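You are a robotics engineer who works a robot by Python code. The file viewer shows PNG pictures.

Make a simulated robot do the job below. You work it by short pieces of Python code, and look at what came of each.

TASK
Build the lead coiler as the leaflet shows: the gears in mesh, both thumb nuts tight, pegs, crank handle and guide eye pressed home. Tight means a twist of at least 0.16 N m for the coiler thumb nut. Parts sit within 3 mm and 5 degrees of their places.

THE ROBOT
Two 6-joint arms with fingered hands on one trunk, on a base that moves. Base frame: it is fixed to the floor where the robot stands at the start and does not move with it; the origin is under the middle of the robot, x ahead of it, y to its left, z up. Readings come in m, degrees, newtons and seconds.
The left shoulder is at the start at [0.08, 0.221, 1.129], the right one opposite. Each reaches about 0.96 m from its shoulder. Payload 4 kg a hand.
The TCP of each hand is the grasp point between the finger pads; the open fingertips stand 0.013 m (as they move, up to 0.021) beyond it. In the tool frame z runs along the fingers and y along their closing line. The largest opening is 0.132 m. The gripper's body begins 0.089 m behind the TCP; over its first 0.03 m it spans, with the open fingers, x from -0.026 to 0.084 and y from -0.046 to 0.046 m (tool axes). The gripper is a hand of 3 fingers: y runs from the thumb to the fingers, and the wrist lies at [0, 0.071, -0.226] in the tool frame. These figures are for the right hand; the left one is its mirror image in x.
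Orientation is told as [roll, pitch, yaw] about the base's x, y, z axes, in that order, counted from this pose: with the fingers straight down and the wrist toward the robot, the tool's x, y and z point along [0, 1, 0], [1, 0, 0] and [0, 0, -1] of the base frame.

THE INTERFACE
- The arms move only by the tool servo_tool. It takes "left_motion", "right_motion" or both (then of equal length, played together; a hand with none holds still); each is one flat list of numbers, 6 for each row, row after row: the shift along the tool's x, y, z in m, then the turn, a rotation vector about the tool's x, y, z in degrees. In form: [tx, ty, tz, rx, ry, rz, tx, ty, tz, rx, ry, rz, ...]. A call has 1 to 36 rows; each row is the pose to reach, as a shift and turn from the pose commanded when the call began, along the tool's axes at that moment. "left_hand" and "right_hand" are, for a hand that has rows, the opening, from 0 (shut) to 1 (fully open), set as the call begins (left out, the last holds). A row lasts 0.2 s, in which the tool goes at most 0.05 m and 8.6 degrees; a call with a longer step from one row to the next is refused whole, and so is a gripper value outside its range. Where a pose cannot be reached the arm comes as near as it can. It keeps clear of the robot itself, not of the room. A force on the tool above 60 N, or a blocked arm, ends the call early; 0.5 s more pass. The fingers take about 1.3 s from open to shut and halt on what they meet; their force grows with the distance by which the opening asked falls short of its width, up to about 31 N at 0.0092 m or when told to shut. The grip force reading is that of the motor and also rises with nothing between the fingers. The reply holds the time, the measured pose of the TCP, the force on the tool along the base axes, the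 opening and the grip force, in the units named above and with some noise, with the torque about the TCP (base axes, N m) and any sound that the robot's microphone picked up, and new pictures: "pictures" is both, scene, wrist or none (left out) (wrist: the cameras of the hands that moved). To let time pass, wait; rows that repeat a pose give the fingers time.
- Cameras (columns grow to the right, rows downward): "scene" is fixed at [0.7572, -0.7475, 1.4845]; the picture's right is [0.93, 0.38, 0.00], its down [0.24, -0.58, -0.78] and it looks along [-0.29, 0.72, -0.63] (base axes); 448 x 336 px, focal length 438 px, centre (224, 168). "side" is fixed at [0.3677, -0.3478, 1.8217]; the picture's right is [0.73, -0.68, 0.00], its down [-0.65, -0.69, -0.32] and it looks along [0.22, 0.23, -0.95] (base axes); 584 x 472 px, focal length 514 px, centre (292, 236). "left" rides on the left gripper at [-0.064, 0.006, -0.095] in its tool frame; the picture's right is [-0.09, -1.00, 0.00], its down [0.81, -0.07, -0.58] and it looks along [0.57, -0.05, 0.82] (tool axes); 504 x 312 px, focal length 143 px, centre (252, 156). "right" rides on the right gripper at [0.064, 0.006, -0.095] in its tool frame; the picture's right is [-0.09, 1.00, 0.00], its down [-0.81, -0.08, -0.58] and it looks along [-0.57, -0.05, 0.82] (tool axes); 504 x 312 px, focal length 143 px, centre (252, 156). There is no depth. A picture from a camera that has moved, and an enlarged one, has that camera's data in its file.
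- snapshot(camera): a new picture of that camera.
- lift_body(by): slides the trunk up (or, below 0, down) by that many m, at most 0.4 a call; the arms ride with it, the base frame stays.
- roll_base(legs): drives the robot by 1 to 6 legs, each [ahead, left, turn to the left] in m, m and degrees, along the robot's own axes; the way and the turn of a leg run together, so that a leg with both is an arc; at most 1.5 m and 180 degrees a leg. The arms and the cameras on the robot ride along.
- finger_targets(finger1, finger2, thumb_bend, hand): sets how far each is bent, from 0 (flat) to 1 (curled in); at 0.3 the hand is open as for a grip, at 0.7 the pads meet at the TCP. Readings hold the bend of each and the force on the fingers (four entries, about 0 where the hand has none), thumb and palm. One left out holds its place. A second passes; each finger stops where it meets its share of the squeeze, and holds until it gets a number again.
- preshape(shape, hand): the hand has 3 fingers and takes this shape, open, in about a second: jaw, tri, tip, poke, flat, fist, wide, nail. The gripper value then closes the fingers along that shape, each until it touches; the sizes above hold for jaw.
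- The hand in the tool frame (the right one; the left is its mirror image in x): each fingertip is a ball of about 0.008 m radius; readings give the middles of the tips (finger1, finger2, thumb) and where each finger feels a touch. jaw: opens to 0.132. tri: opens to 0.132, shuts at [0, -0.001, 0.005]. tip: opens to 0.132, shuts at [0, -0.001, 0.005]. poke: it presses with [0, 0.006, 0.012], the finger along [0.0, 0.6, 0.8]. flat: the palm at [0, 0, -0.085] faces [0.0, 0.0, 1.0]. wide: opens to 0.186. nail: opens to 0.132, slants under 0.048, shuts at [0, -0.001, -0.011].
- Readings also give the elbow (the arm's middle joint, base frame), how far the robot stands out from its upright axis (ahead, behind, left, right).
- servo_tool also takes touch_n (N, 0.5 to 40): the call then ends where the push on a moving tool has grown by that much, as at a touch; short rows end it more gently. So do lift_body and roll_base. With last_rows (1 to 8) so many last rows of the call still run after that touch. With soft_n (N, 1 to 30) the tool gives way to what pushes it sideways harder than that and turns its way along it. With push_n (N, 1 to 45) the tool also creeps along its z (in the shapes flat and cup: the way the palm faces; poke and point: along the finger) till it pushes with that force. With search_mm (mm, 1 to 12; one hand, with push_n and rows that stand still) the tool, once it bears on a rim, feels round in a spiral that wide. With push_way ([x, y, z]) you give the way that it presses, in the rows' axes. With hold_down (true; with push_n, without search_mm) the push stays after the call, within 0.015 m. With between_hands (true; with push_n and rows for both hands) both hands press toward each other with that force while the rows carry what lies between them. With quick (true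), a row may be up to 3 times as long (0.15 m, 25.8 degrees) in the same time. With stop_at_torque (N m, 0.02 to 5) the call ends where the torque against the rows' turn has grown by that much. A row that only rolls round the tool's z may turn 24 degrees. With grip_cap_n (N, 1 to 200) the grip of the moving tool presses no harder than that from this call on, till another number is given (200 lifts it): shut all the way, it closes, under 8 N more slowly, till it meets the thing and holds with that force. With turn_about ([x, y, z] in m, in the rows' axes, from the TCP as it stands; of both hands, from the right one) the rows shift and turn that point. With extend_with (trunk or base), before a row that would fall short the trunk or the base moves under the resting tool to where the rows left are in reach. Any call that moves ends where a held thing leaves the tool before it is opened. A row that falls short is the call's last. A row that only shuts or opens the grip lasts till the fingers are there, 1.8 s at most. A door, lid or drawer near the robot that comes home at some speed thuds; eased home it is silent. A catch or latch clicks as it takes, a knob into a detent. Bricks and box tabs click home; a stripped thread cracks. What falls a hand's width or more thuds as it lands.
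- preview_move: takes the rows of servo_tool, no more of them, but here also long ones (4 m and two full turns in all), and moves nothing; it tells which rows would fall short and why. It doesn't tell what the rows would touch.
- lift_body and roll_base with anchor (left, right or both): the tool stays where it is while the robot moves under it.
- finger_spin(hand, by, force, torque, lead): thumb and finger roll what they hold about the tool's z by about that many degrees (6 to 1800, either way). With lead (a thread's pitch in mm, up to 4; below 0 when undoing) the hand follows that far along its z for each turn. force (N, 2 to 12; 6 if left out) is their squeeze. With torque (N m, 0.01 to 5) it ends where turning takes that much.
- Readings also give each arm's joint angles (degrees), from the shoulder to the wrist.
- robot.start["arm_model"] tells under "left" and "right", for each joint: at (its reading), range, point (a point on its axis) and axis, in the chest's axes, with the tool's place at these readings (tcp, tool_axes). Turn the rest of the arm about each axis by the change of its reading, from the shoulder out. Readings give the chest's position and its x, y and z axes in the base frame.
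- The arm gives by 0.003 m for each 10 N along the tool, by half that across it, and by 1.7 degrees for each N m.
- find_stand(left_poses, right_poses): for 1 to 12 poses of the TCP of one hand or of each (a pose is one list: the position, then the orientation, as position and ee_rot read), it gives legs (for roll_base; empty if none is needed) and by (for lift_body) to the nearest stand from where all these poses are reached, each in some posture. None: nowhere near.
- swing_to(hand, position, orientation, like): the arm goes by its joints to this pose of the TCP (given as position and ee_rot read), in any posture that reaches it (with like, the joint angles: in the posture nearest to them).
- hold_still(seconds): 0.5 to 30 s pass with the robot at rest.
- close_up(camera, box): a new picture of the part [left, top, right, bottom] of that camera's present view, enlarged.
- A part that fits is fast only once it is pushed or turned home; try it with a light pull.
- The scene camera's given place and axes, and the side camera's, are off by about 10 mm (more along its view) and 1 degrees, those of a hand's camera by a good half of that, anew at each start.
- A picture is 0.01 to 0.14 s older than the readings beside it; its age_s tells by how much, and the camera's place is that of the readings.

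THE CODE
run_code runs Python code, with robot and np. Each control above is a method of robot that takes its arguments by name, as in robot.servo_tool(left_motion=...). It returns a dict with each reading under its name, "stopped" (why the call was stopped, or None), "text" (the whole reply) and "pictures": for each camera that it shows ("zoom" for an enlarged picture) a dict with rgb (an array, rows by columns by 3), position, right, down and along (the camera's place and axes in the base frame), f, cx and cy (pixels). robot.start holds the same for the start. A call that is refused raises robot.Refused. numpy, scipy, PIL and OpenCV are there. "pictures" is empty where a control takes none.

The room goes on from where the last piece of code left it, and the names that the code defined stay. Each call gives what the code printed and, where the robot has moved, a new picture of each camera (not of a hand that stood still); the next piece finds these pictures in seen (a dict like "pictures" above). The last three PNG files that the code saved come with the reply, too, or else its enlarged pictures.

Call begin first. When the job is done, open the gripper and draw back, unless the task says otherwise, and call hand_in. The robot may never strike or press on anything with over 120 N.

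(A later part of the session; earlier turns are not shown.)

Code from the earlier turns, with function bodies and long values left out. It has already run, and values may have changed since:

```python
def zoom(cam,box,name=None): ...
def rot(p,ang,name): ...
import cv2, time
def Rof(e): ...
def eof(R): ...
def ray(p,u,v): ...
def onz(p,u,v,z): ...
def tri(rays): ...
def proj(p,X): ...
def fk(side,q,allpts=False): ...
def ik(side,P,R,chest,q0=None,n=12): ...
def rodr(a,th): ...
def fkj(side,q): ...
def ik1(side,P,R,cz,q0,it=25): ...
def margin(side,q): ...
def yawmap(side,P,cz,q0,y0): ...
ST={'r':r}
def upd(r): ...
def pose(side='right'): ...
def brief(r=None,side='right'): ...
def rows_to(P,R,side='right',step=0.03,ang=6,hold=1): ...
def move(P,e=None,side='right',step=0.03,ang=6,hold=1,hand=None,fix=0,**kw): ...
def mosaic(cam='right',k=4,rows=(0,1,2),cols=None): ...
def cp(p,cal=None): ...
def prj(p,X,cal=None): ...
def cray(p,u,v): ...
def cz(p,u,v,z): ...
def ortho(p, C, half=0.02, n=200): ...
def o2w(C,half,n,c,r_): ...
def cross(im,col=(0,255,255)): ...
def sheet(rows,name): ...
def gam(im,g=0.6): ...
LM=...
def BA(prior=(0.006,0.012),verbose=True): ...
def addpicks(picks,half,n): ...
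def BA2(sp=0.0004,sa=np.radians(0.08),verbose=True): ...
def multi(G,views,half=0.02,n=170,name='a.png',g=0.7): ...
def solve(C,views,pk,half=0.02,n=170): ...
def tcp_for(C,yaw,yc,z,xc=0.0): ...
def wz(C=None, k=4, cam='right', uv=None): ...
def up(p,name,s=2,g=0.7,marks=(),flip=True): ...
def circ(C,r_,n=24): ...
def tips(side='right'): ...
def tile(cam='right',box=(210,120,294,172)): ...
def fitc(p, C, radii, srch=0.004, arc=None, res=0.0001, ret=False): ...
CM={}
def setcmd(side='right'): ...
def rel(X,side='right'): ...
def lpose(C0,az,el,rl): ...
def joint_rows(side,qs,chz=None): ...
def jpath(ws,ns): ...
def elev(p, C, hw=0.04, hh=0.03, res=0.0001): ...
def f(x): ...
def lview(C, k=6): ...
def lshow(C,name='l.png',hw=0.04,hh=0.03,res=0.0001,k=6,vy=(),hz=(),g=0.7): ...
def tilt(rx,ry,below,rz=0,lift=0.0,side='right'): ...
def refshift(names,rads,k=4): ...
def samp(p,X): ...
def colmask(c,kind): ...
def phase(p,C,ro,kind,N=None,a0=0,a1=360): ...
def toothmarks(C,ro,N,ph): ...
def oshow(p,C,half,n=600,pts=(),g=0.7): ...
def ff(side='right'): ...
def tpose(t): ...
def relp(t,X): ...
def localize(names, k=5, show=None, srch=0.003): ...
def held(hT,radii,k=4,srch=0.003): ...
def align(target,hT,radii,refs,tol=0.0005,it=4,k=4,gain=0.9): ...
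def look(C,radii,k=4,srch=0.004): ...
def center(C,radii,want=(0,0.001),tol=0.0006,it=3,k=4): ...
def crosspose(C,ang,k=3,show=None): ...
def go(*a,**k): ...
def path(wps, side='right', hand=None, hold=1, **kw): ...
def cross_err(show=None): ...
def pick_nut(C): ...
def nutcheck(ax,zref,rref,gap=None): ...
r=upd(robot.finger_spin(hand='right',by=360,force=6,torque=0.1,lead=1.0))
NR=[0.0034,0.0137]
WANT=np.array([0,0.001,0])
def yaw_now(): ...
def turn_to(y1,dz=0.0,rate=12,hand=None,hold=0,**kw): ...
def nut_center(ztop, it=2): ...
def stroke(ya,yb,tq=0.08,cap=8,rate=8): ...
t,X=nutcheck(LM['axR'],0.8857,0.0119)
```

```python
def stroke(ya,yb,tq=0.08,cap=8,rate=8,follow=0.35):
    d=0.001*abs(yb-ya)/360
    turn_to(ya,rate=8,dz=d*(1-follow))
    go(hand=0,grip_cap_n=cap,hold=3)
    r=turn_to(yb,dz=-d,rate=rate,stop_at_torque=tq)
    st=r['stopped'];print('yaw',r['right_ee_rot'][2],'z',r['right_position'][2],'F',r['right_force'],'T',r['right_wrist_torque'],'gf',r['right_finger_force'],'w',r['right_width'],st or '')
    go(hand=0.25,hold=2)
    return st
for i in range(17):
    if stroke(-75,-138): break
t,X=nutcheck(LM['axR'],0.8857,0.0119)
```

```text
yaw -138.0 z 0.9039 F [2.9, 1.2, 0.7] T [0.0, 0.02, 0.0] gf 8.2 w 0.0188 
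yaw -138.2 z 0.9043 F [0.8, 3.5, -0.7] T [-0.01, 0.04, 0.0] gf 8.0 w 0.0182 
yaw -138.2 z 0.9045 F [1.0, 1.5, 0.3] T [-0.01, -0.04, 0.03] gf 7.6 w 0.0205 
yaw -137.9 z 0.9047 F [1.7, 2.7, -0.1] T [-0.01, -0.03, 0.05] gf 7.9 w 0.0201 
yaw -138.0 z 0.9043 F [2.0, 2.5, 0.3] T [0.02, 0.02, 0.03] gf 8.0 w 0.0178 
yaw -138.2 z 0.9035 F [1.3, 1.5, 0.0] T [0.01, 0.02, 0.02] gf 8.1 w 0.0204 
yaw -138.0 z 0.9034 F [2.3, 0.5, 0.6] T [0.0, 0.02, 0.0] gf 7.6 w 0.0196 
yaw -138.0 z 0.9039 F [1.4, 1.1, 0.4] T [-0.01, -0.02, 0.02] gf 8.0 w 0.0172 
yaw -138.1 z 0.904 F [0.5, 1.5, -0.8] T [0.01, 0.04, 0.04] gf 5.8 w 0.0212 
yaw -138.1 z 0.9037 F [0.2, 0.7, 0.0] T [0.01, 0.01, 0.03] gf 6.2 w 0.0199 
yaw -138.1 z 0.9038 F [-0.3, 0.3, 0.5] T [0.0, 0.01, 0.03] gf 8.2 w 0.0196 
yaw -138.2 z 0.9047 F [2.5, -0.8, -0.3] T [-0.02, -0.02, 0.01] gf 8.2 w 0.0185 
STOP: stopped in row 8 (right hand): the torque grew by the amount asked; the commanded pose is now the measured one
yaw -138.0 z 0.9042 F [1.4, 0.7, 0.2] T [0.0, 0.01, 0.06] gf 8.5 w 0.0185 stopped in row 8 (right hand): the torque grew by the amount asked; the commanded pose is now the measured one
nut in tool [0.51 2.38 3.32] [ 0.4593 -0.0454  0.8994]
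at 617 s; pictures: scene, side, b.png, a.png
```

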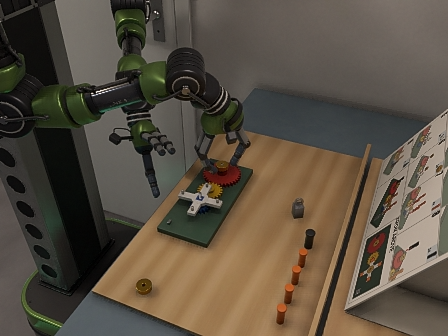

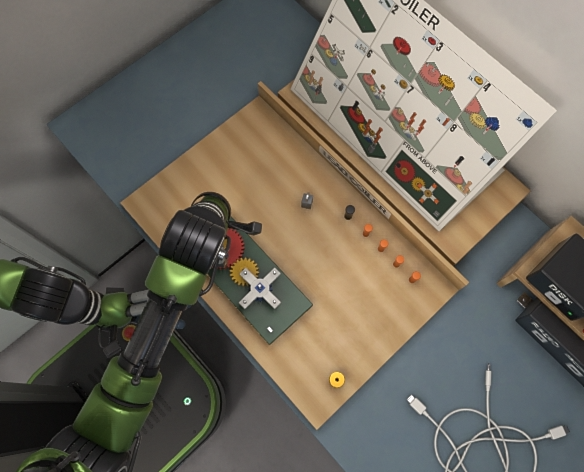

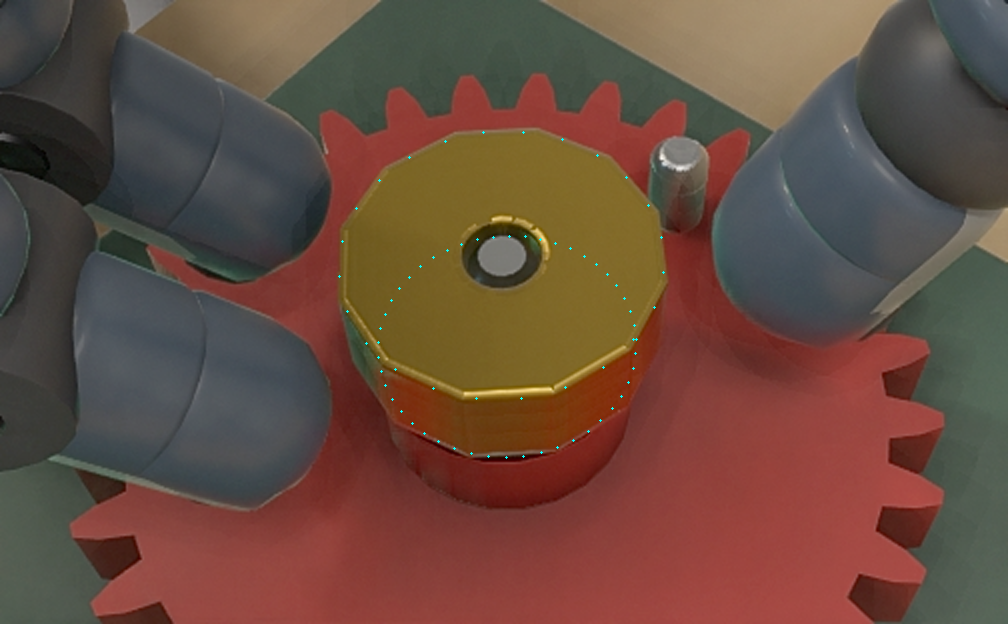

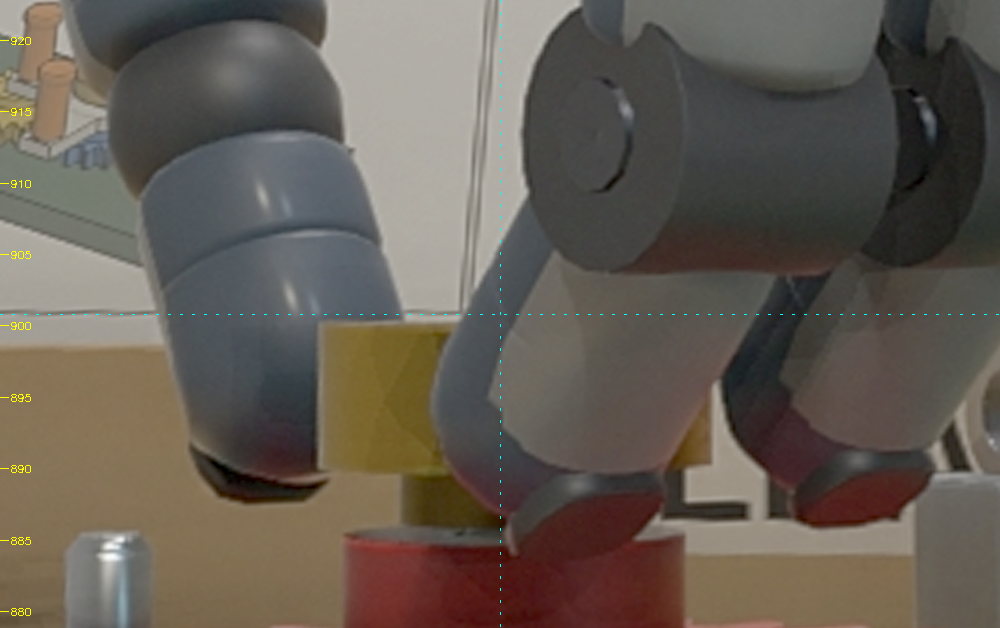

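```python
def meanT(n=6):
    T=[];F=[]
    for i in range(n):
        r=upd(robot.hold_still(seconds=0.5));T.append(r['right_wrist_torque']);F.append(r['right_mean force'])
    return np.mean(T,0),np.mean(F,0)
def plate_ref():
    return cv2.cvtColor(elev(lview(LM['stud']),LM['stud']-[0,0,0.003],0.012,0.008,0.00005),cv2.COLOR_RGB2GRAY).astype(np.float32)
PREF=plate_ref()
def plate_shift():
    g=plate_ref();T=PREF[60:-60,100:-100];m=cv2.matchTemplate(g,T,cv2.TM_CCOEFF_NORMED);_,mx,_,loc=cv2.minMaxLoc(m)
    return round((loc[0]-100)*0.05,2),round(mx,2)
turn_to(-100,rate=8)
t,X=nut_center(0.9005)
T0,F0=meanT();print('zero',T0,F0)
go(hand=0,grip_cap_n=22,hold=6);brief();ff()
for i in range(10):
    turn_to(yaw_now()-3,rate=1.5,hold=1)
    T,F=meanT(4);print(ST['r']['right_ee_rot'][2],'T',(T-T0).round(3),'F',F.round(1),'gf',ST['r']['right_finger_force'],'plate',plate_shift())
    if T[2]-T0[2]>0.19 or abs(plate_shift()[0])>0.6: break
ff()
```

```text
seen [ 0.4602 -0.047   0.9005] in tool [0.52 2.73 2.36] 0.75
seen [ 0.4604 -0.0476  0.9005] in tool [-0.49  1.61  3.4 ] 0.75
zero [ 0.0017 -0.0033 -0.0017] [-0.0583 -0.0533  0.045 ]
r P [0.4611, -0.0443, 0.903] e [0.3, 0.2, -100.3] F [0.34, 0.98, 0.13] T [-0.04, -0.01, -0.01] w 0.0168 gf 21.4 stop None {}
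  ff [10.0, 10.9, 0.1, 0.1, 22.2, 0.0] tips [[12.1, 16.3, 4.6], [-11.6, 16.0, 5.4], [0.0, -16.9, 4.4]]
-102.8 T [-0.059  0.006  0.094] F [2.  2.1 0.1] gf 22.1 plate (0.35, 0.99)
-105.9 T [-0.069  0.028  0.107] F [-0.7  0.5  0. ] gf 22.7 plate (0.15, 0.99)
-109.0 T [-0.029  0.011  0.144] F [-0.1  1.3 -0.2] gf 22.6 plate (0.25, 0.99)
-111.5 T [-0.017 -0.007  0.162] F [-0.   0.9  0.1] gf 22.2 plate (0.2, 0.99)
-114.7 T [-0.004 -0.012  0.194] F [-0.7  3.   0.1] gf 22.3 plate (0.4, 0.98)
  ff [13.7, 11.3, 0.0, 0.0, 24.2, 0.0] tips [[12.5, 15.3, 3.4], [-12.4, 16.0, 5.1], [0.0, -16.9, 4.4]]
at 639 s; pictures: scene, right, side, 884_zoom.png, 885_zoom.png, 891_zoom.png
```

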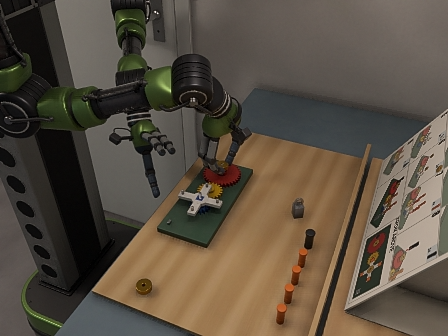

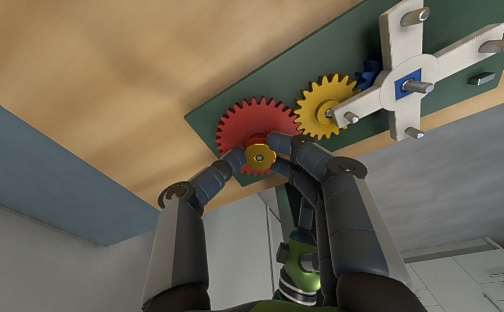

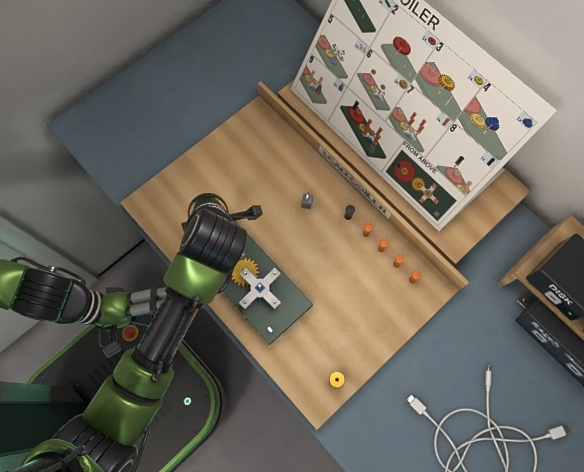

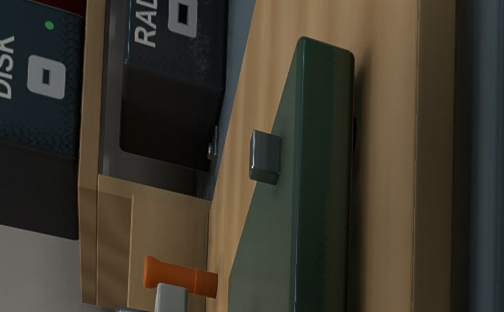

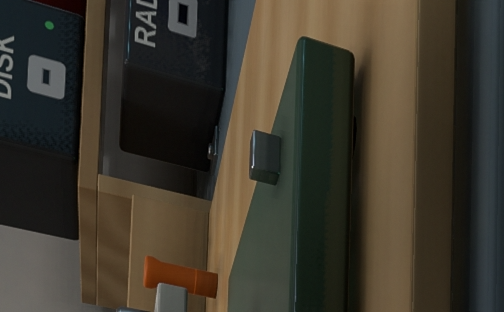

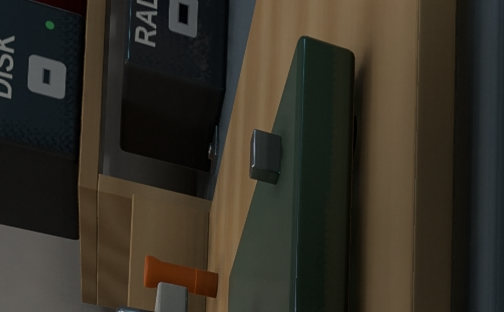

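```python
for i in range(4):
    turn_to(yaw_now()-2.5,rate=1.25,hold=1)
    T,F=meanT(6);print(ST['r']['right_ee_rot'][2],'T',(T-T0).round(3),'F',F.round(1),'gf',ST['r']['right_finger_force'],'plate',plate_shift())
    if T[2]-T0[2]>0.222: break
print([l for l in ST['r']['text'].split('\n') if not l.startswith(('left','right_'))])
go(hand=0.27,hold=4);brief()
go(d=[0,0,0.045],step=0.008)
_=lshow(LM['axR']+[0,0,-0.01],'a.png',hw=0.035,hh=0.022,res=0.00007,k=6,vy=[LM['axR'][1]],hz=[LM['axR'][2]],g=0.6)
go(tcp_for(LM['nut2'],-131,0.001,0.948),[0,0,-131],hand=0.3,step=0.035)
go(tcp_for(LM['nut2'],-131,0.001,0.89),step=0.01,hold=2);brief()
t,X=center(LM['nut2'],NR,want=(0,0.002));up(t,'b.png',marks=[circ(X,0.0137),circ(X,0.003,12)])
```

```text
-117.0 T [ 0.003 -0.008  0.215] F [-0.6  0.7 -2.9] gf 21.4 plate (0.25, 0.99)
-119.7 T [0.027 0.01  0.235] F [-0.5  1.2 -3.5] gf 22.5 plate (0.35, 0.98)
['clock: 646.9', 'trunk travel left (down, up): [-0.69, 0.15]', 'robot x, y, heading: [0.001, -0.0029, 0.1]', 'stands out: [0.542, 0.29, 0.413, 0.311]', 'chest position: [0.0022, 0.0006, 1.4371]', 'chest axes: [[1.0, 0.0, -0.0016], [0.0, 1.0, -0.0003], [0.0016, 0.0003, 1.0]]']
r P [0.4632, -0.0445, 0.9047] e [-0.1, 0.4, -120.0] F [-0.22, 0.17, -1.24] T [0.0, -0.03, 0.02] w 0.0367 gf 0.0 stop None {}
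OFF by [ 0.159   2.2556 -3.3   ]
r P [0.4504, -0.3677, 0.8867] e [0.0, 0.1, -131.0] F [0.82, -0.2, -0.29] T [-0.02, -0.01, 0.0] w 0.0403 gf 0.0 stop None {}
seen [ 0.4494 -0.3712  0.8651] in tool [ 1.19  2.3  21.5 ] 0.69
seen [ 0.4492 -0.3704  0.8651] in tool [-0.17  1.32 21.72] 0.69
seen [ 0.4492 -0.3706  0.8651] in tool [-0.13  2.16 21.89] 0.69
at 657 s; pictures: scene, right, side, a.png, b.png
```

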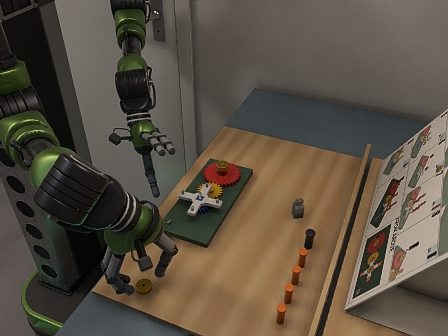

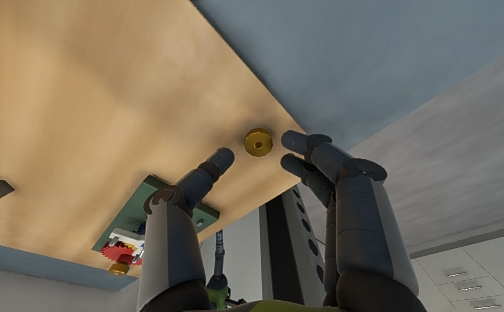

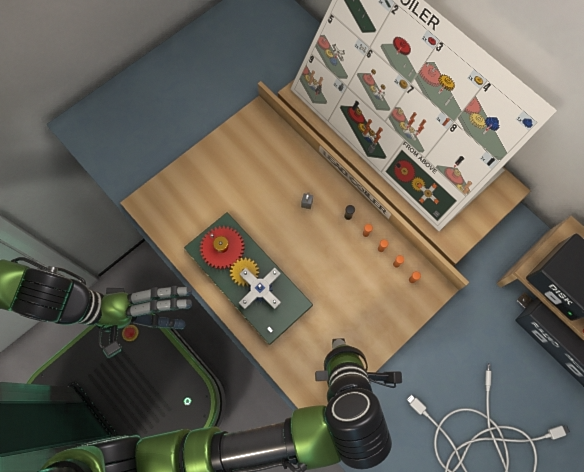

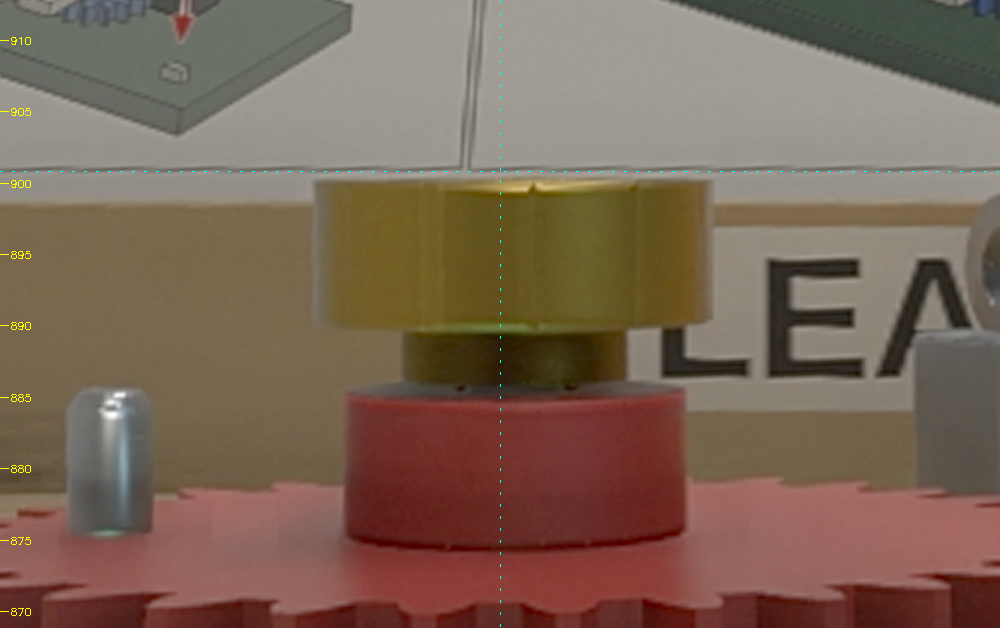

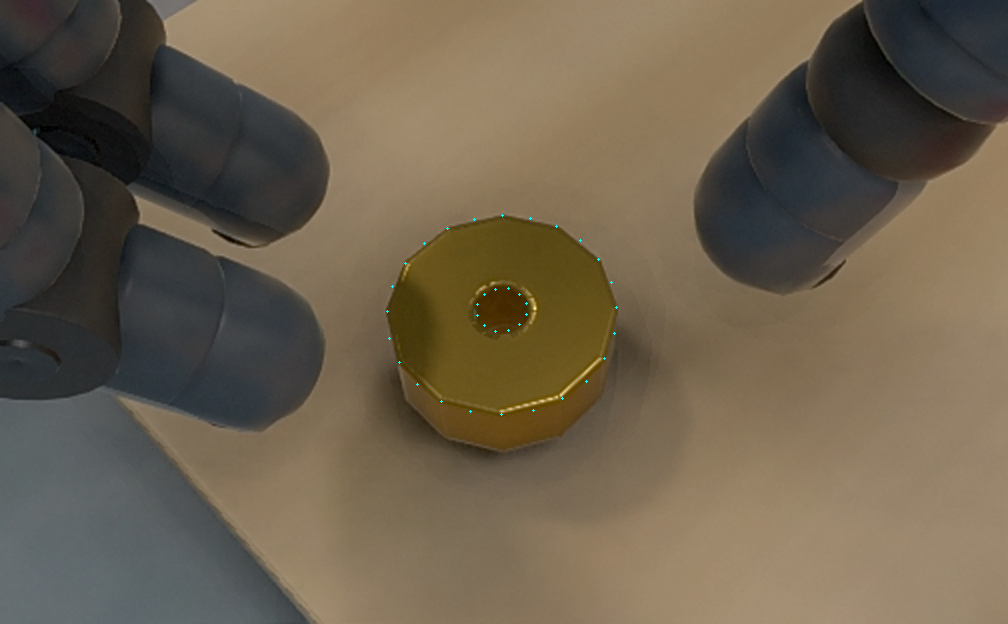

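```python
CM['right']=(tpose(t)[0],CM['right'][1])
nutT=pick_nut(X)
go(d=[0,0,0.075],step=0.012)
yaw=-133;R=Rof([0,0,yaw]);P=LM['axB']-R@nutT;P[2]=0.945
go(P,[0,0,yaw],step=0.02,hold=1)
P[2]=0.9061+0.014+nutT[2]+0.003;go(P,step=0.005,hold=3);brief();ff()
t=wz(pose()[0]+pose()[1]@(nutT+[0,0,0.015]),4);p_,R_=tpose(t);X=fitc(t,p_+R_@nutT,NR,srch=0.003);print(X,relp(t,X)*1000)
up(t,'b.png',marks=[circ(X,0.0137),circ([X[0],X[1],X[2]-0.0315],0.017,48)])
_=lshow(LM['axB']+[0,0,0.003],'a.png',hw=0.035,hh=0.022,res=0.00007,k=6,vy=[LM['axB'][1]],hz=[LM['axB'][2]],g=0.6)
```

```text
STOP: stopped in row 14 (right hand): the force on the tool changed by as much as was asked; the commanded pose now lies on the row's line, as far along as the tool got
r P [0.4524, -0.3682, 0.8661] e [0.0, 0.1, -131.0] F [0.2, 0.0, -0.2] T [-0.02, 0.01, 0.04] w 0.0408 gf 0.1 stop stopped in row 14 (right hand): the force on the tool changed by as much as was asked; the commanded pose now lies on the row's line, as far along as the tool got {}
  ff [0.0, 0.5, 0.0, 0.0, 0.0, 0.0] tips [[11.9, 28.6, 4.2], [-11.4, 28.3, 5.3], [0.0, -29.0, 3.6]]
r P [0.4524, -0.3682, 0.8661] e [0.0, 0.2, -131.0] F [-0.1, -0.14, 0.14] T [-0.03, 0.0, 0.01] w 0.0204 gf 10.2 stop None {}
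  ff [4.0, 5.1, 0.1, 0.0, 8.3, 0.0] tips [[13.0, 18.0, 5.3], [-12.2, 17.3, 4.3], [-0.5, -18.2, 3.8]]
seen [ 0.4507 -0.3714  0.8651] in tool [-0.03  2.82  0.72] 0.64
r P [0.4526, -0.3684, 0.8716] e [0.0, 0.2, -131.0] F [-0.07, 0.15, -0.51] T [0.02, -0.04, -0.03] w 0.0204 gf 10.2 stop None {}
  ff [4.0, 5.2, 0.0, 0.1, 8.2, 0.0] tips [[13.0, 18.0, 5.3], [-12.2, 17.3, 4.3], [-0.5, -18.2, 3.8]]
held [ 0.4481 -0.3708  0.8712] in tool [-0.03  2.82  0.72] 0.65
r P [0.4597, -0.1569, 0.9244] e [-0.2, 0.7, -132.9] F [-0.43, 0.14, -0.45] T [0.01, 0.0, -0.03] w 0.0186 gf 9.7 stop None {}
  ff [4.1, 4.7, 0.1, 0.1, 7.6, 0.1] tips [[12.1, 17.2, 5.1], [-12.3, 17.1, 5.0], [-1.0, -19.3, 3.7]]
[ 0.4563 -0.1586  0.9237] [0.2916 1.8373 0.7332]
at 674 s; pictures: scene, right, side, b.png, a.png
```

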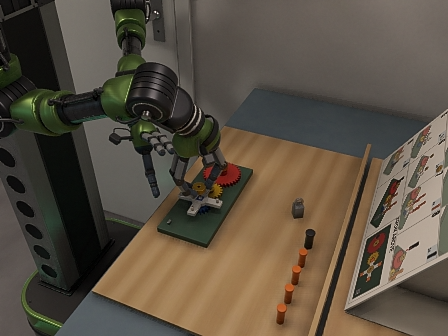

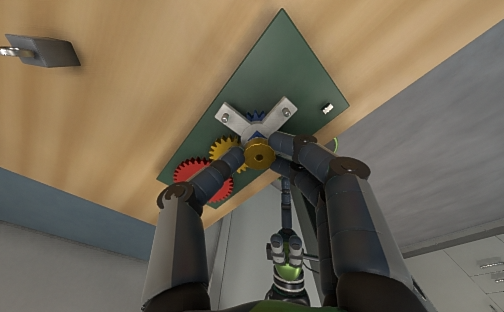

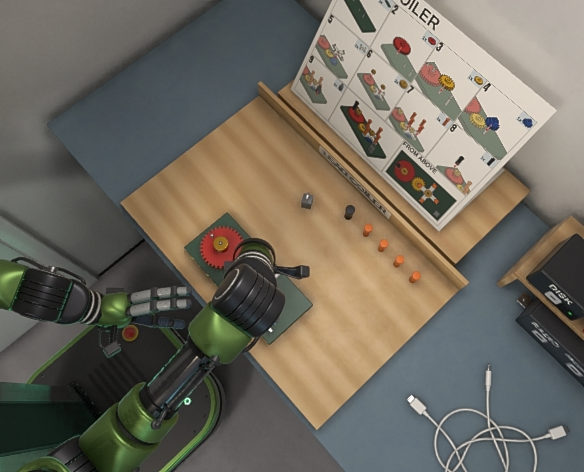

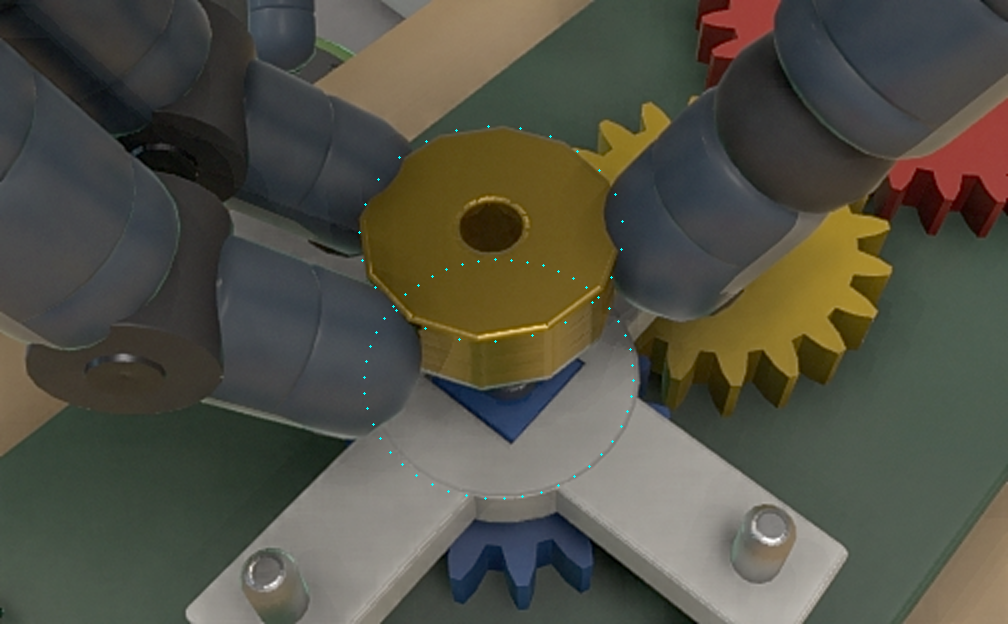

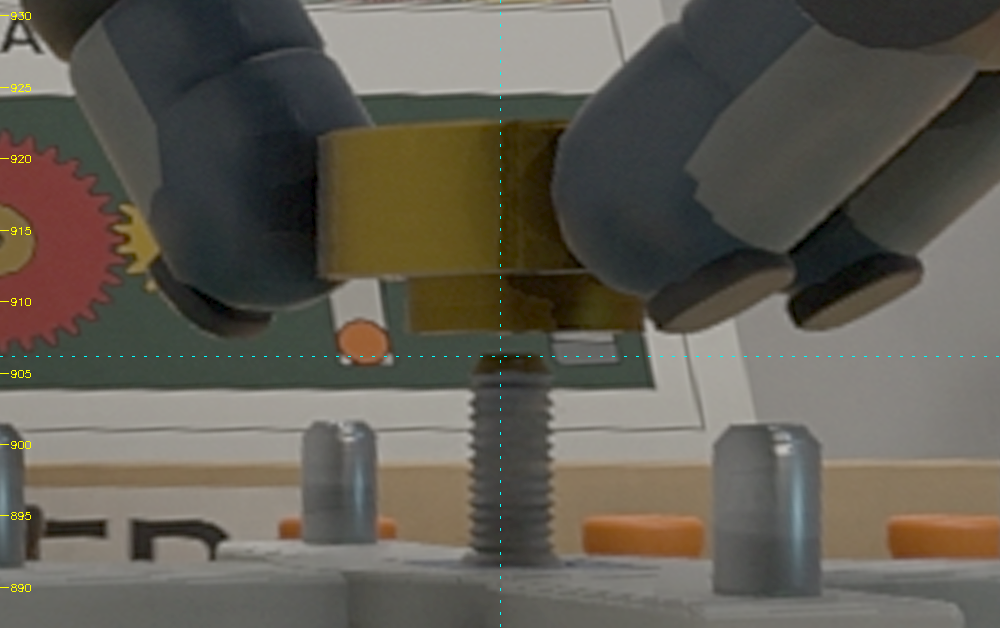

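```python
go(d=[0.0004,0.0008,0],hold=2)
r=go(d=[0,0,-0.0135],step=0.0005,touch_n=2.5);brief();ff()
t,X=nutcheck(LM['axB'],0.8917,0.017)
```

```text
STOP: stopped in row 25 (right hand): the force on the tool changed by as much as was asked; the commanded pose now lies on the row's line, as far along as the tool got
r P [0.461, -0.1562, 0.9129] e [-0.2, 0.7, -132.9] F [1.5, 0.4, -0.7] T [-0.02, 0.03, 0.03] w 0.0214 gf 10.1 stop stopped in row 25 (right hand): the force on the tool changed by as much as was asked; the commanded pose now lies on the row's line, as far along as the tool got {}
  ff [4.5, 5.0, 0.0, 0.1, 8.9, 0.1] tips [[12.1, 18.0, 4.6], [-12.3, 17.1, 5.0], [-0.5, -17.9, 3.8]]
nut in tool [0.21 2.05 0.73] [ 0.4599 -0.1589  0.9117]
at 680 s; pictures: scene, right, side, b.png, a.png
```

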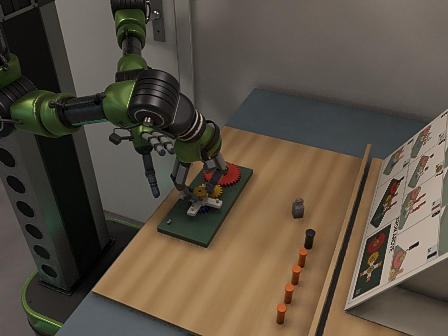

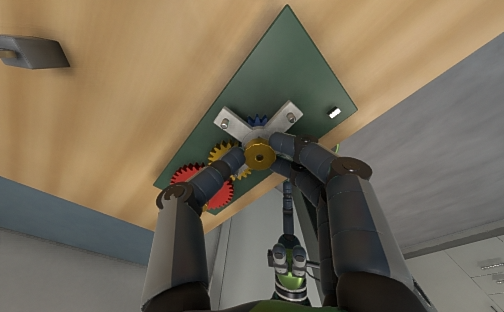

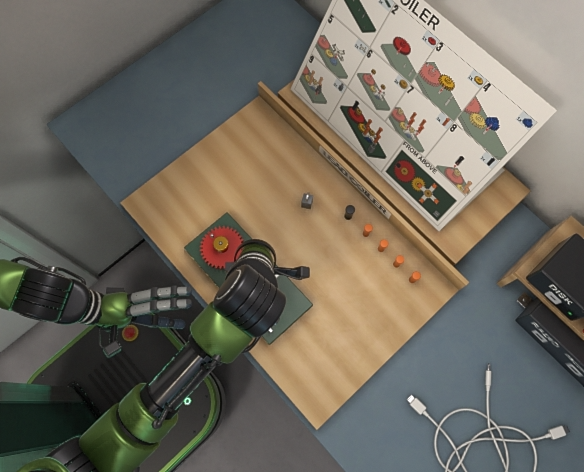

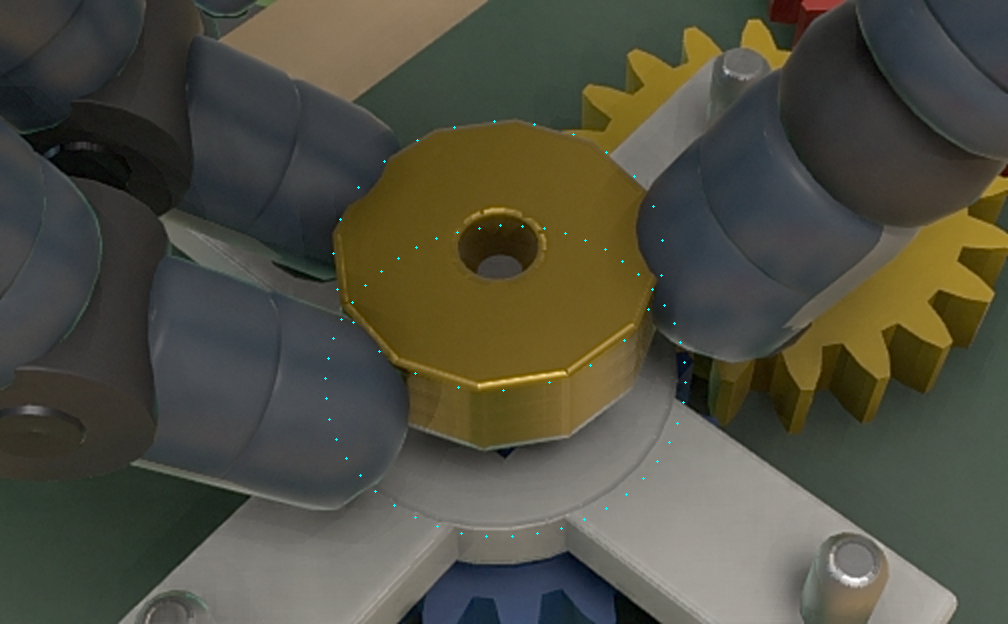

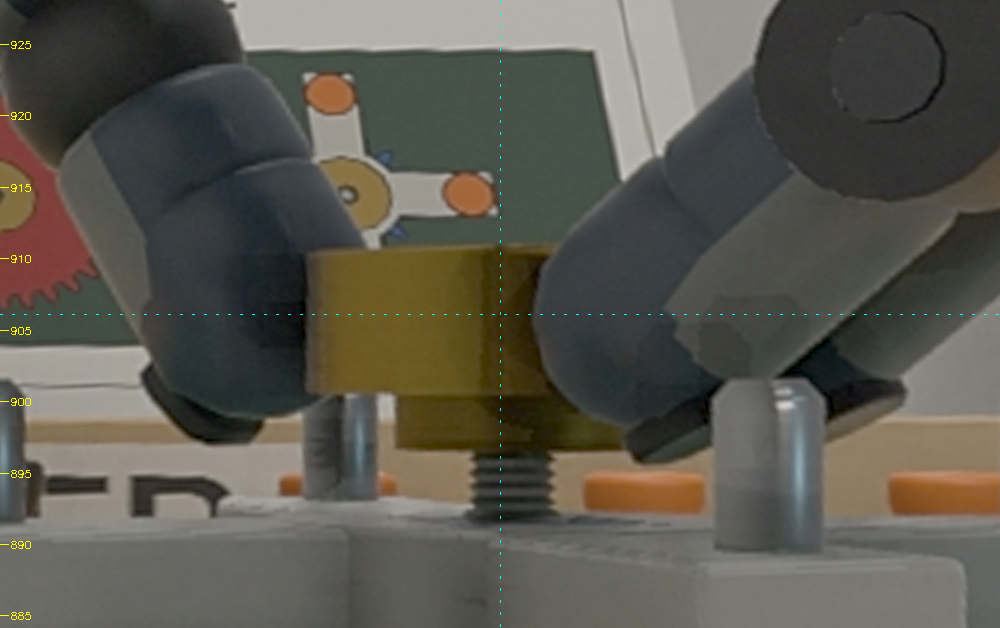

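```python
WANT=np.array([0.0002,0.002,0])
r=go(d=[0,0,-0.001],step=0.0005,hold=2);brief()
r=turn_to(-152,dz=-0.0001,rate=5,stop_at_torque=0.08);brief()
go(hand=0.23,hold=3);brief()
WANT=np.array([0,0.001,0])
go(e=[0,0,-135],hold=1)
t,X=nut_center(0.9105,it=3)
def stroke(ya,yb,tq=0.08,cap=8,rate=8,follow=0.6,op=0.23):
    d=0.001*abs(yb-ya)/360
    turn_to(ya,rate=8,dz=d*(1-follow))
    go(hand=0,grip_cap_n=cap,hold=3)
    r=turn_to(yb,dz=-d,rate=rate,stop_at_torque=tq)
    st=r['stopped'];print('yaw',r['right_ee_rot'][2],'z',r['right_position'][2],'F',r['right_force'],'T',r['right_wrist_torque'],'gf',r['right_finger_force'],'w',r['right_width'],st or '')
    go(hand=op,hold=2)
    return st
for i in range(8):
    if stroke(-90,-152): break
t,X=nutcheck(LM['axB'],0.8917,0.017)
```

```text
r P [0.4608, -0.1561, 0.9127] e [-0.1, 0.7, -132.9] F [1.8, -0.21, -0.16] T [0.0, 0.02, -0.01] w 0.0214 gf 10.2 stop None {}
r P [0.4612, -0.1567, 0.9127] e [0.0, -0.1, -152.3] F [1.1, 0.8, -0.5] T [0.02, -0.06, 0.0] w 0.0215 gf 10.4 stop None {}
r P [0.4594, -0.1566, 0.912] e [0.0, -0.1, -152.3] F [0.16, 0.15, -0.08] T [0.0, 0.0, -0.01] w 0.0303 gf 0.1 stop None {}
seen [ 0.4588 -0.1577  0.9105] in tool [0.05 1.51 1.51] 0.75
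yaw -152.2 z 0.9115 F [1.7, 0.8, 0.1] T [-0.01, -0.01, 0.04] gf 7.9 w 0.0195 
yaw -152.0 z 0.912 F [0.3, -0.3, -0.6] T [0.01, 0.03, 0.05] gf 8.1 w 0.0187 
yaw -152.1 z 0.9123 F [1.4, -1.2, 0.0] T [-0.02, 0.01, 0.03] gf 8.1 w 0.0188 
yaw -152.2 z 0.9113 F [-0.5, 1.2, -0.1] T [0.0, 0.04, 0.01] gf 7.9 w 0.0186 
yaw -152.0 z 0.9115 F [2.7, -2.1, 0.0] T [0.01, 0.02, 0.05] gf 5.8 w 0.0194 
yaw -152.0 z 0.9118 F [-0.7, 1.0, -0.4] T [0.06, 0.01, 0.0] gf 7.7 w 0.0196 
yaw -152.1 z 0.9127 F [0.5, -2.2, 0.6] T [-0.05, 0.02, 0.05] gf 8.2 w 0.0172 
yaw -152.2 z 0.9114 F [0.9, -1.0, -0.2] T [-0.04, 0.0, 0.01] gf 8.0 w 0.0191 
nut in tool [0.96 2.44 0.72] [ 0.4593 -0.1583  0.9102]
at 744 s; pictures: scene, right, side, b.png, a.png
```

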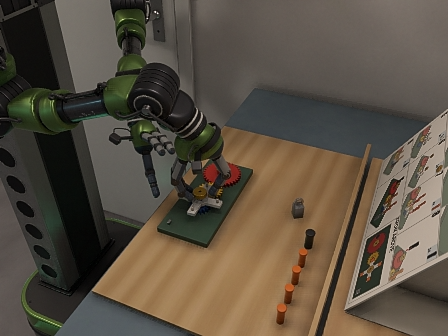

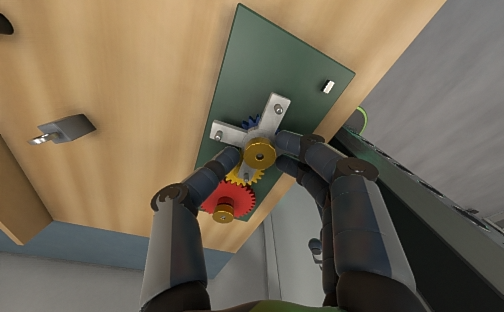

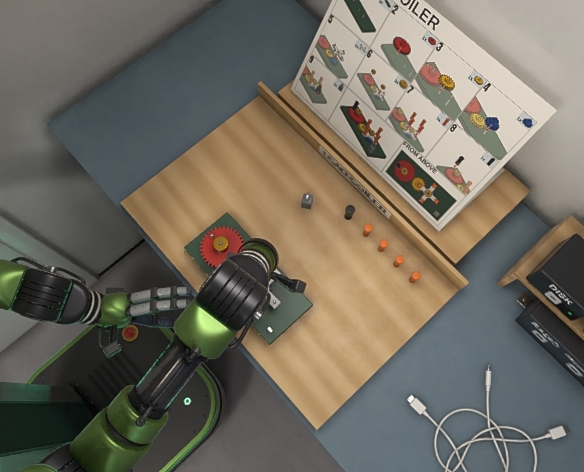

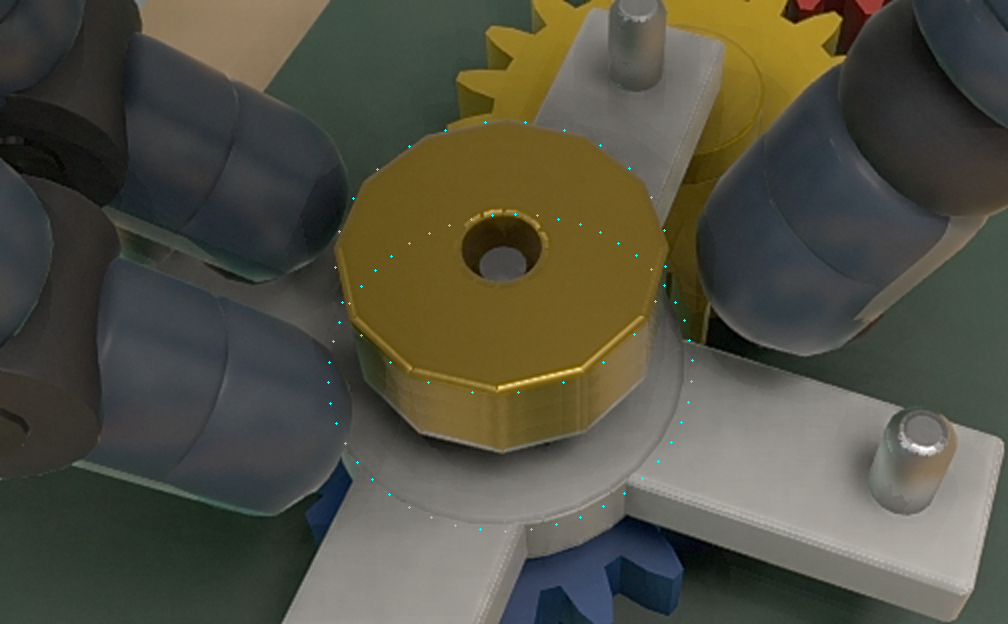

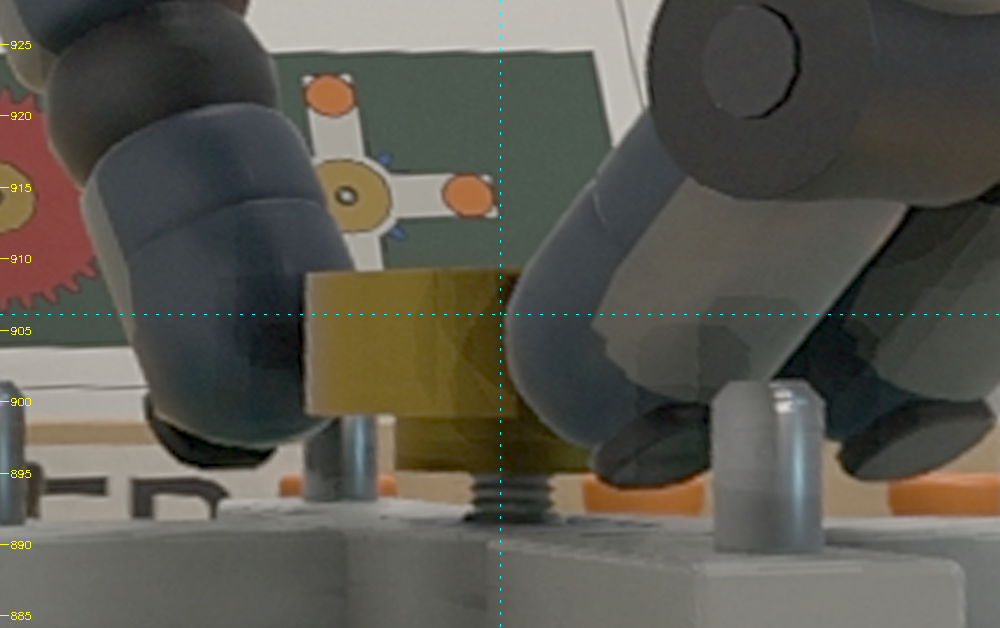

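```python
for i in range(19):
    if stroke(-90,-152,follow=0.5): break
t,X=nutcheck(LM['axB'],0.8917,0.017)
```

```text
yaw -152.1 z 0.9115 F [2.0, 0.3, -0.9] T [0.0, 0.02, 0.02] gf 8.3 w 0.0207 
yaw -152.0 z 0.9121 F [1.4, -2.2, 0.0] T [-0.02, 0.02, 0.02] gf 5.9 w 0.0177 
yaw -151.9 z 0.9112 F [1.5, -2.7, 0.1] T [0.0, 0.0, 0.03] gf 8.3 w 0.0184 
yaw -151.9 z 0.9106 F [0.7, -2.8, -0.7] T [0.0, 0.02, 0.02] gf 8.0 w 0.0209 
yaw -152.1 z 0.9102 F [1.2, -2.7, 0.3] T [-0.03, 0.03, 0.02] gf 8.0 w 0.0194 
yaw -152.4 z 0.9105 F [1.2, -2.6, -0.4] T [-0.01, 0.01, 0.02] gf 7.9 w 0.0207 
yaw -152.3 z 0.9094 F [1.4, -1.5, -0.2] T [0.0, 0.01, 0.04] gf 8.2 w 0.0201 
yaw -152.1 z 0.9103 F [2.6, -1.7, -0.6] T [0.0, 0.0, 0.03] gf 8.0 w 0.0185 
yaw -152.2 z 0.9111 F [0.0, -3.6, -0.1] T [-0.03, 0.03, 0.07] gf 8.4 w 0.02 
yaw -152.2 z 0.9103 F [0.4, -3.3, 0.5] T [-0.06, 0.06, 0.04] gf 8.7 w 0.0182 
yaw -152.0 z 0.9114 F [1.7, -0.8, -0.6] T [-0.03, 0.0, 0.04] gf 8.1 w 0.0175 
yaw -152.1 z 0.9112 F [1.0, -2.4, -0.3] T [-0.01, 0.03, 0.01] gf 8.0 w 0.0198 
yaw -152.1 z 0.9103 F [1.3, -4.0, -0.5] T [-0.04, 0.04, 0.06] gf 8.4 w 0.0215 
yaw -152.0 z 0.9108 F [0.1, -4.3, 1.0] T [-0.05, 0.02, 0.05] gf 8.3 w 0.0202 
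yaw -151.8 z 0.9101 F [1.1, -3.3, 0.6] T [0.02, 0.01, 0.04] gf 8.1 w 0.0198 
STOP: stopped in row 7 (right hand): the torque grew by the amount asked; the commanded pose is now the measured one
yaw -132.0 z 0.911 F [0.3, -3.5, -0.6] T [-0.06, 0.0, 0.0] gf 8.1 w 0.02 stopped in row 7 (right hand): the torque grew by the amount asked; the commanded pose is now the measured one
nut in tool [0.9  2.66 0.72] [ 0.4614 -0.158   0.9094]
at 862 s; pictures: scene, right, side, b.png, a.png
```

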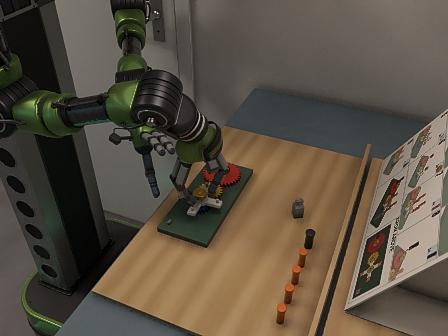

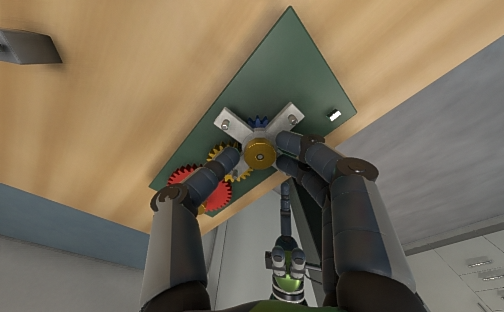

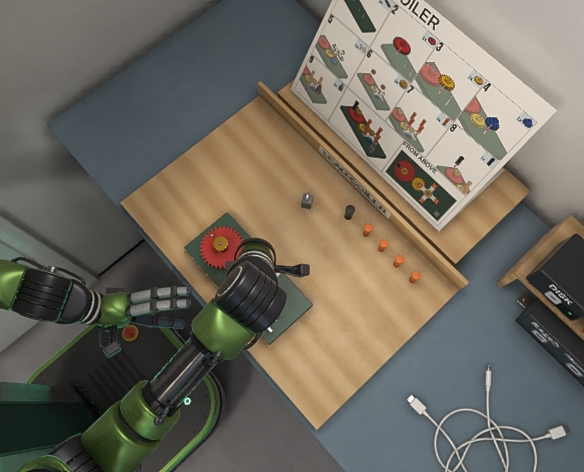

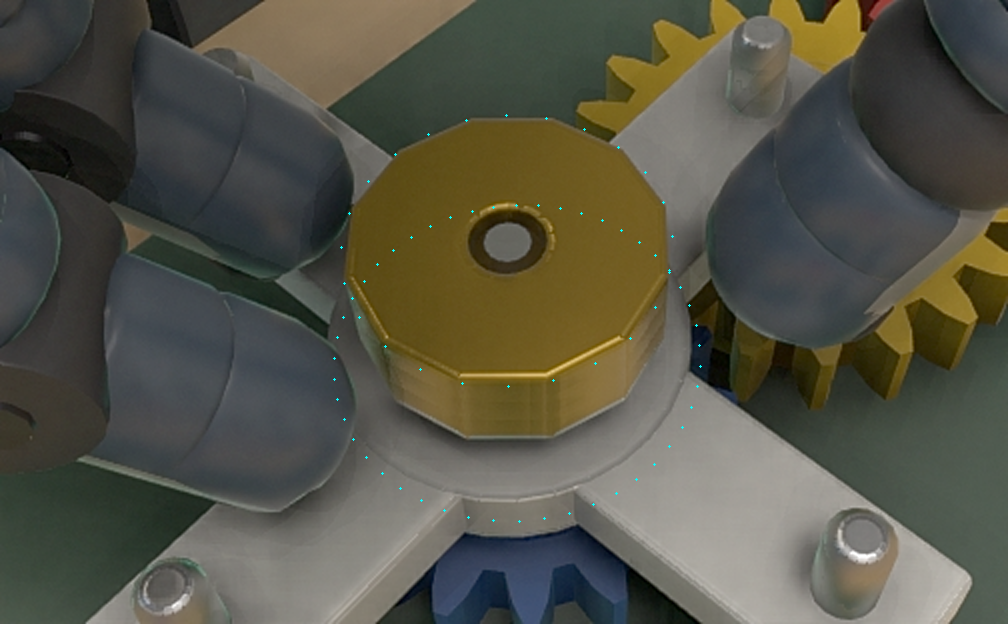

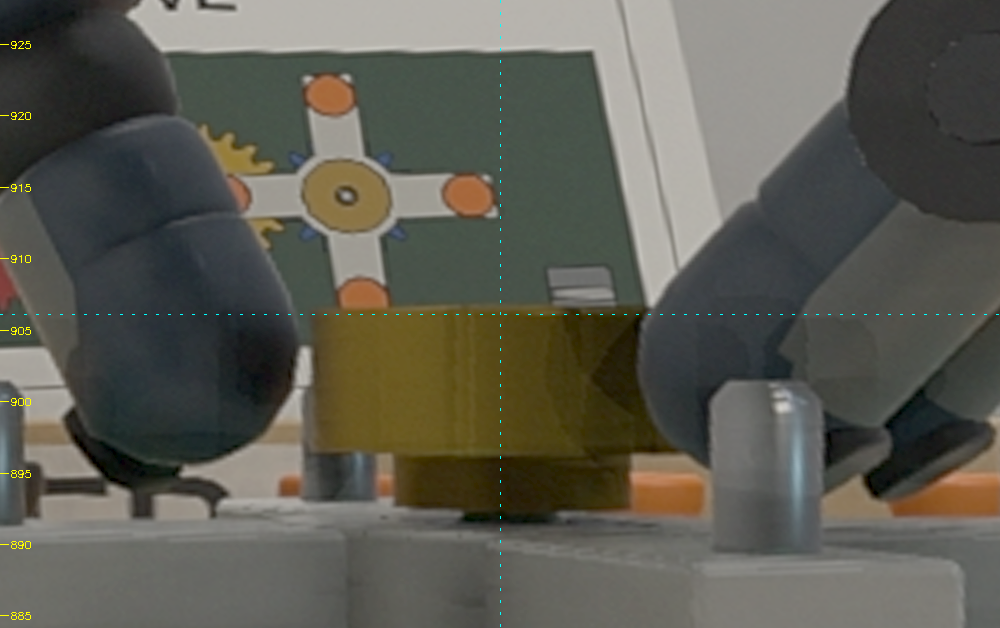

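```python
turn_to(-115,rate=8)
t,X=nut_center(0.9063,it=3)
T0,F0=meanT();print('zero',T0,F0)
go(hand=0,grip_cap_n=22,hold=6);brief();ff()
for i in range(14):
    turn_to(yaw_now()-(3 if i==0 or T[2]-T0[2]<0.17 else 2),rate=1.5,hold=1)
    T,F=meanT(6);print(ST['r']['right_ee_rot'][2],'T',(T-T0).round(3),'F',F.round(1),'gf',ST['r']['right_finger_force'],'plate',plate_shift())
    if T[2]-T0[2]>0.222 or abs(plate_shift()[0])>1.2: break
ff()
t,X=nutcheck(LM['axB'],0.8917,0.017)
```

```text
seen [ 0.4579 -0.1576  0.9063] in tool [-1.7   2.35  3.69] 0.71
seen [ 0.4579 -0.1573  0.9063] in tool [0.18 0.7  3.87] 0.45
zero [-0.01    0.0067 -0.0017] [0.0867 0.1767 0.0617]
r P [0.4597, -0.156, 0.9088] e [0.1, -0.6, -114.6] F [-0.23, 0.8, 0.19] T [-0.01, -0.01, 0.07] w 0.0189 gf 21.7 stop None {}
  ff [11.8, 9.7, 0.0, 0.0, 21.8, 0.0] tips [[12.0, 16.5, 5.2], [-12.4, 15.1, 5.2], [0.1, -17.4, 2.5]]
-117.4 T [-0.007  0.002  0.142] F [-0.2  1.6 -0.1] gf 22.2 plate (0.0, 0.99)
-120.3 T [0.    0.015 0.157] F [-0.5  1.1 -0.1] gf 22.1 plate (0.0, 0.99)
-123.5 T [-0.012 -0.008  0.188] F [-0.5  1.5  0.2] gf 22.0 plate (0.05, 0.98)
-125.3 T [0.01  0.005 0.203] F [-2.6  0.2 -0.1] gf 21.8 plate (-0.3, 0.99)
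-127.2 T [ 0.015 -0.008  0.213] F [-0.8  0.9 -0. ] gf 21.6 plate (0.0, 0.99)
-129.2 T [ 0.008 -0.025  0.23 ] F [-0.   1.1 -0. ] gf 21.9 plate (0.05, 0.98)
  ff [11.9, 9.6, 0.1, 0.0, 23.2, 0.0] tips [[11.8, 16.4, 4.8], [-12.4, 15.1, 5.2], [0.2, -18.9, 5.3]]
nut in tool [1.77 1.22 0.71] [ 0.4592 -0.1602  0.909 ]
at 892 s; pictures: scene, right, side, b.png, a.png
```

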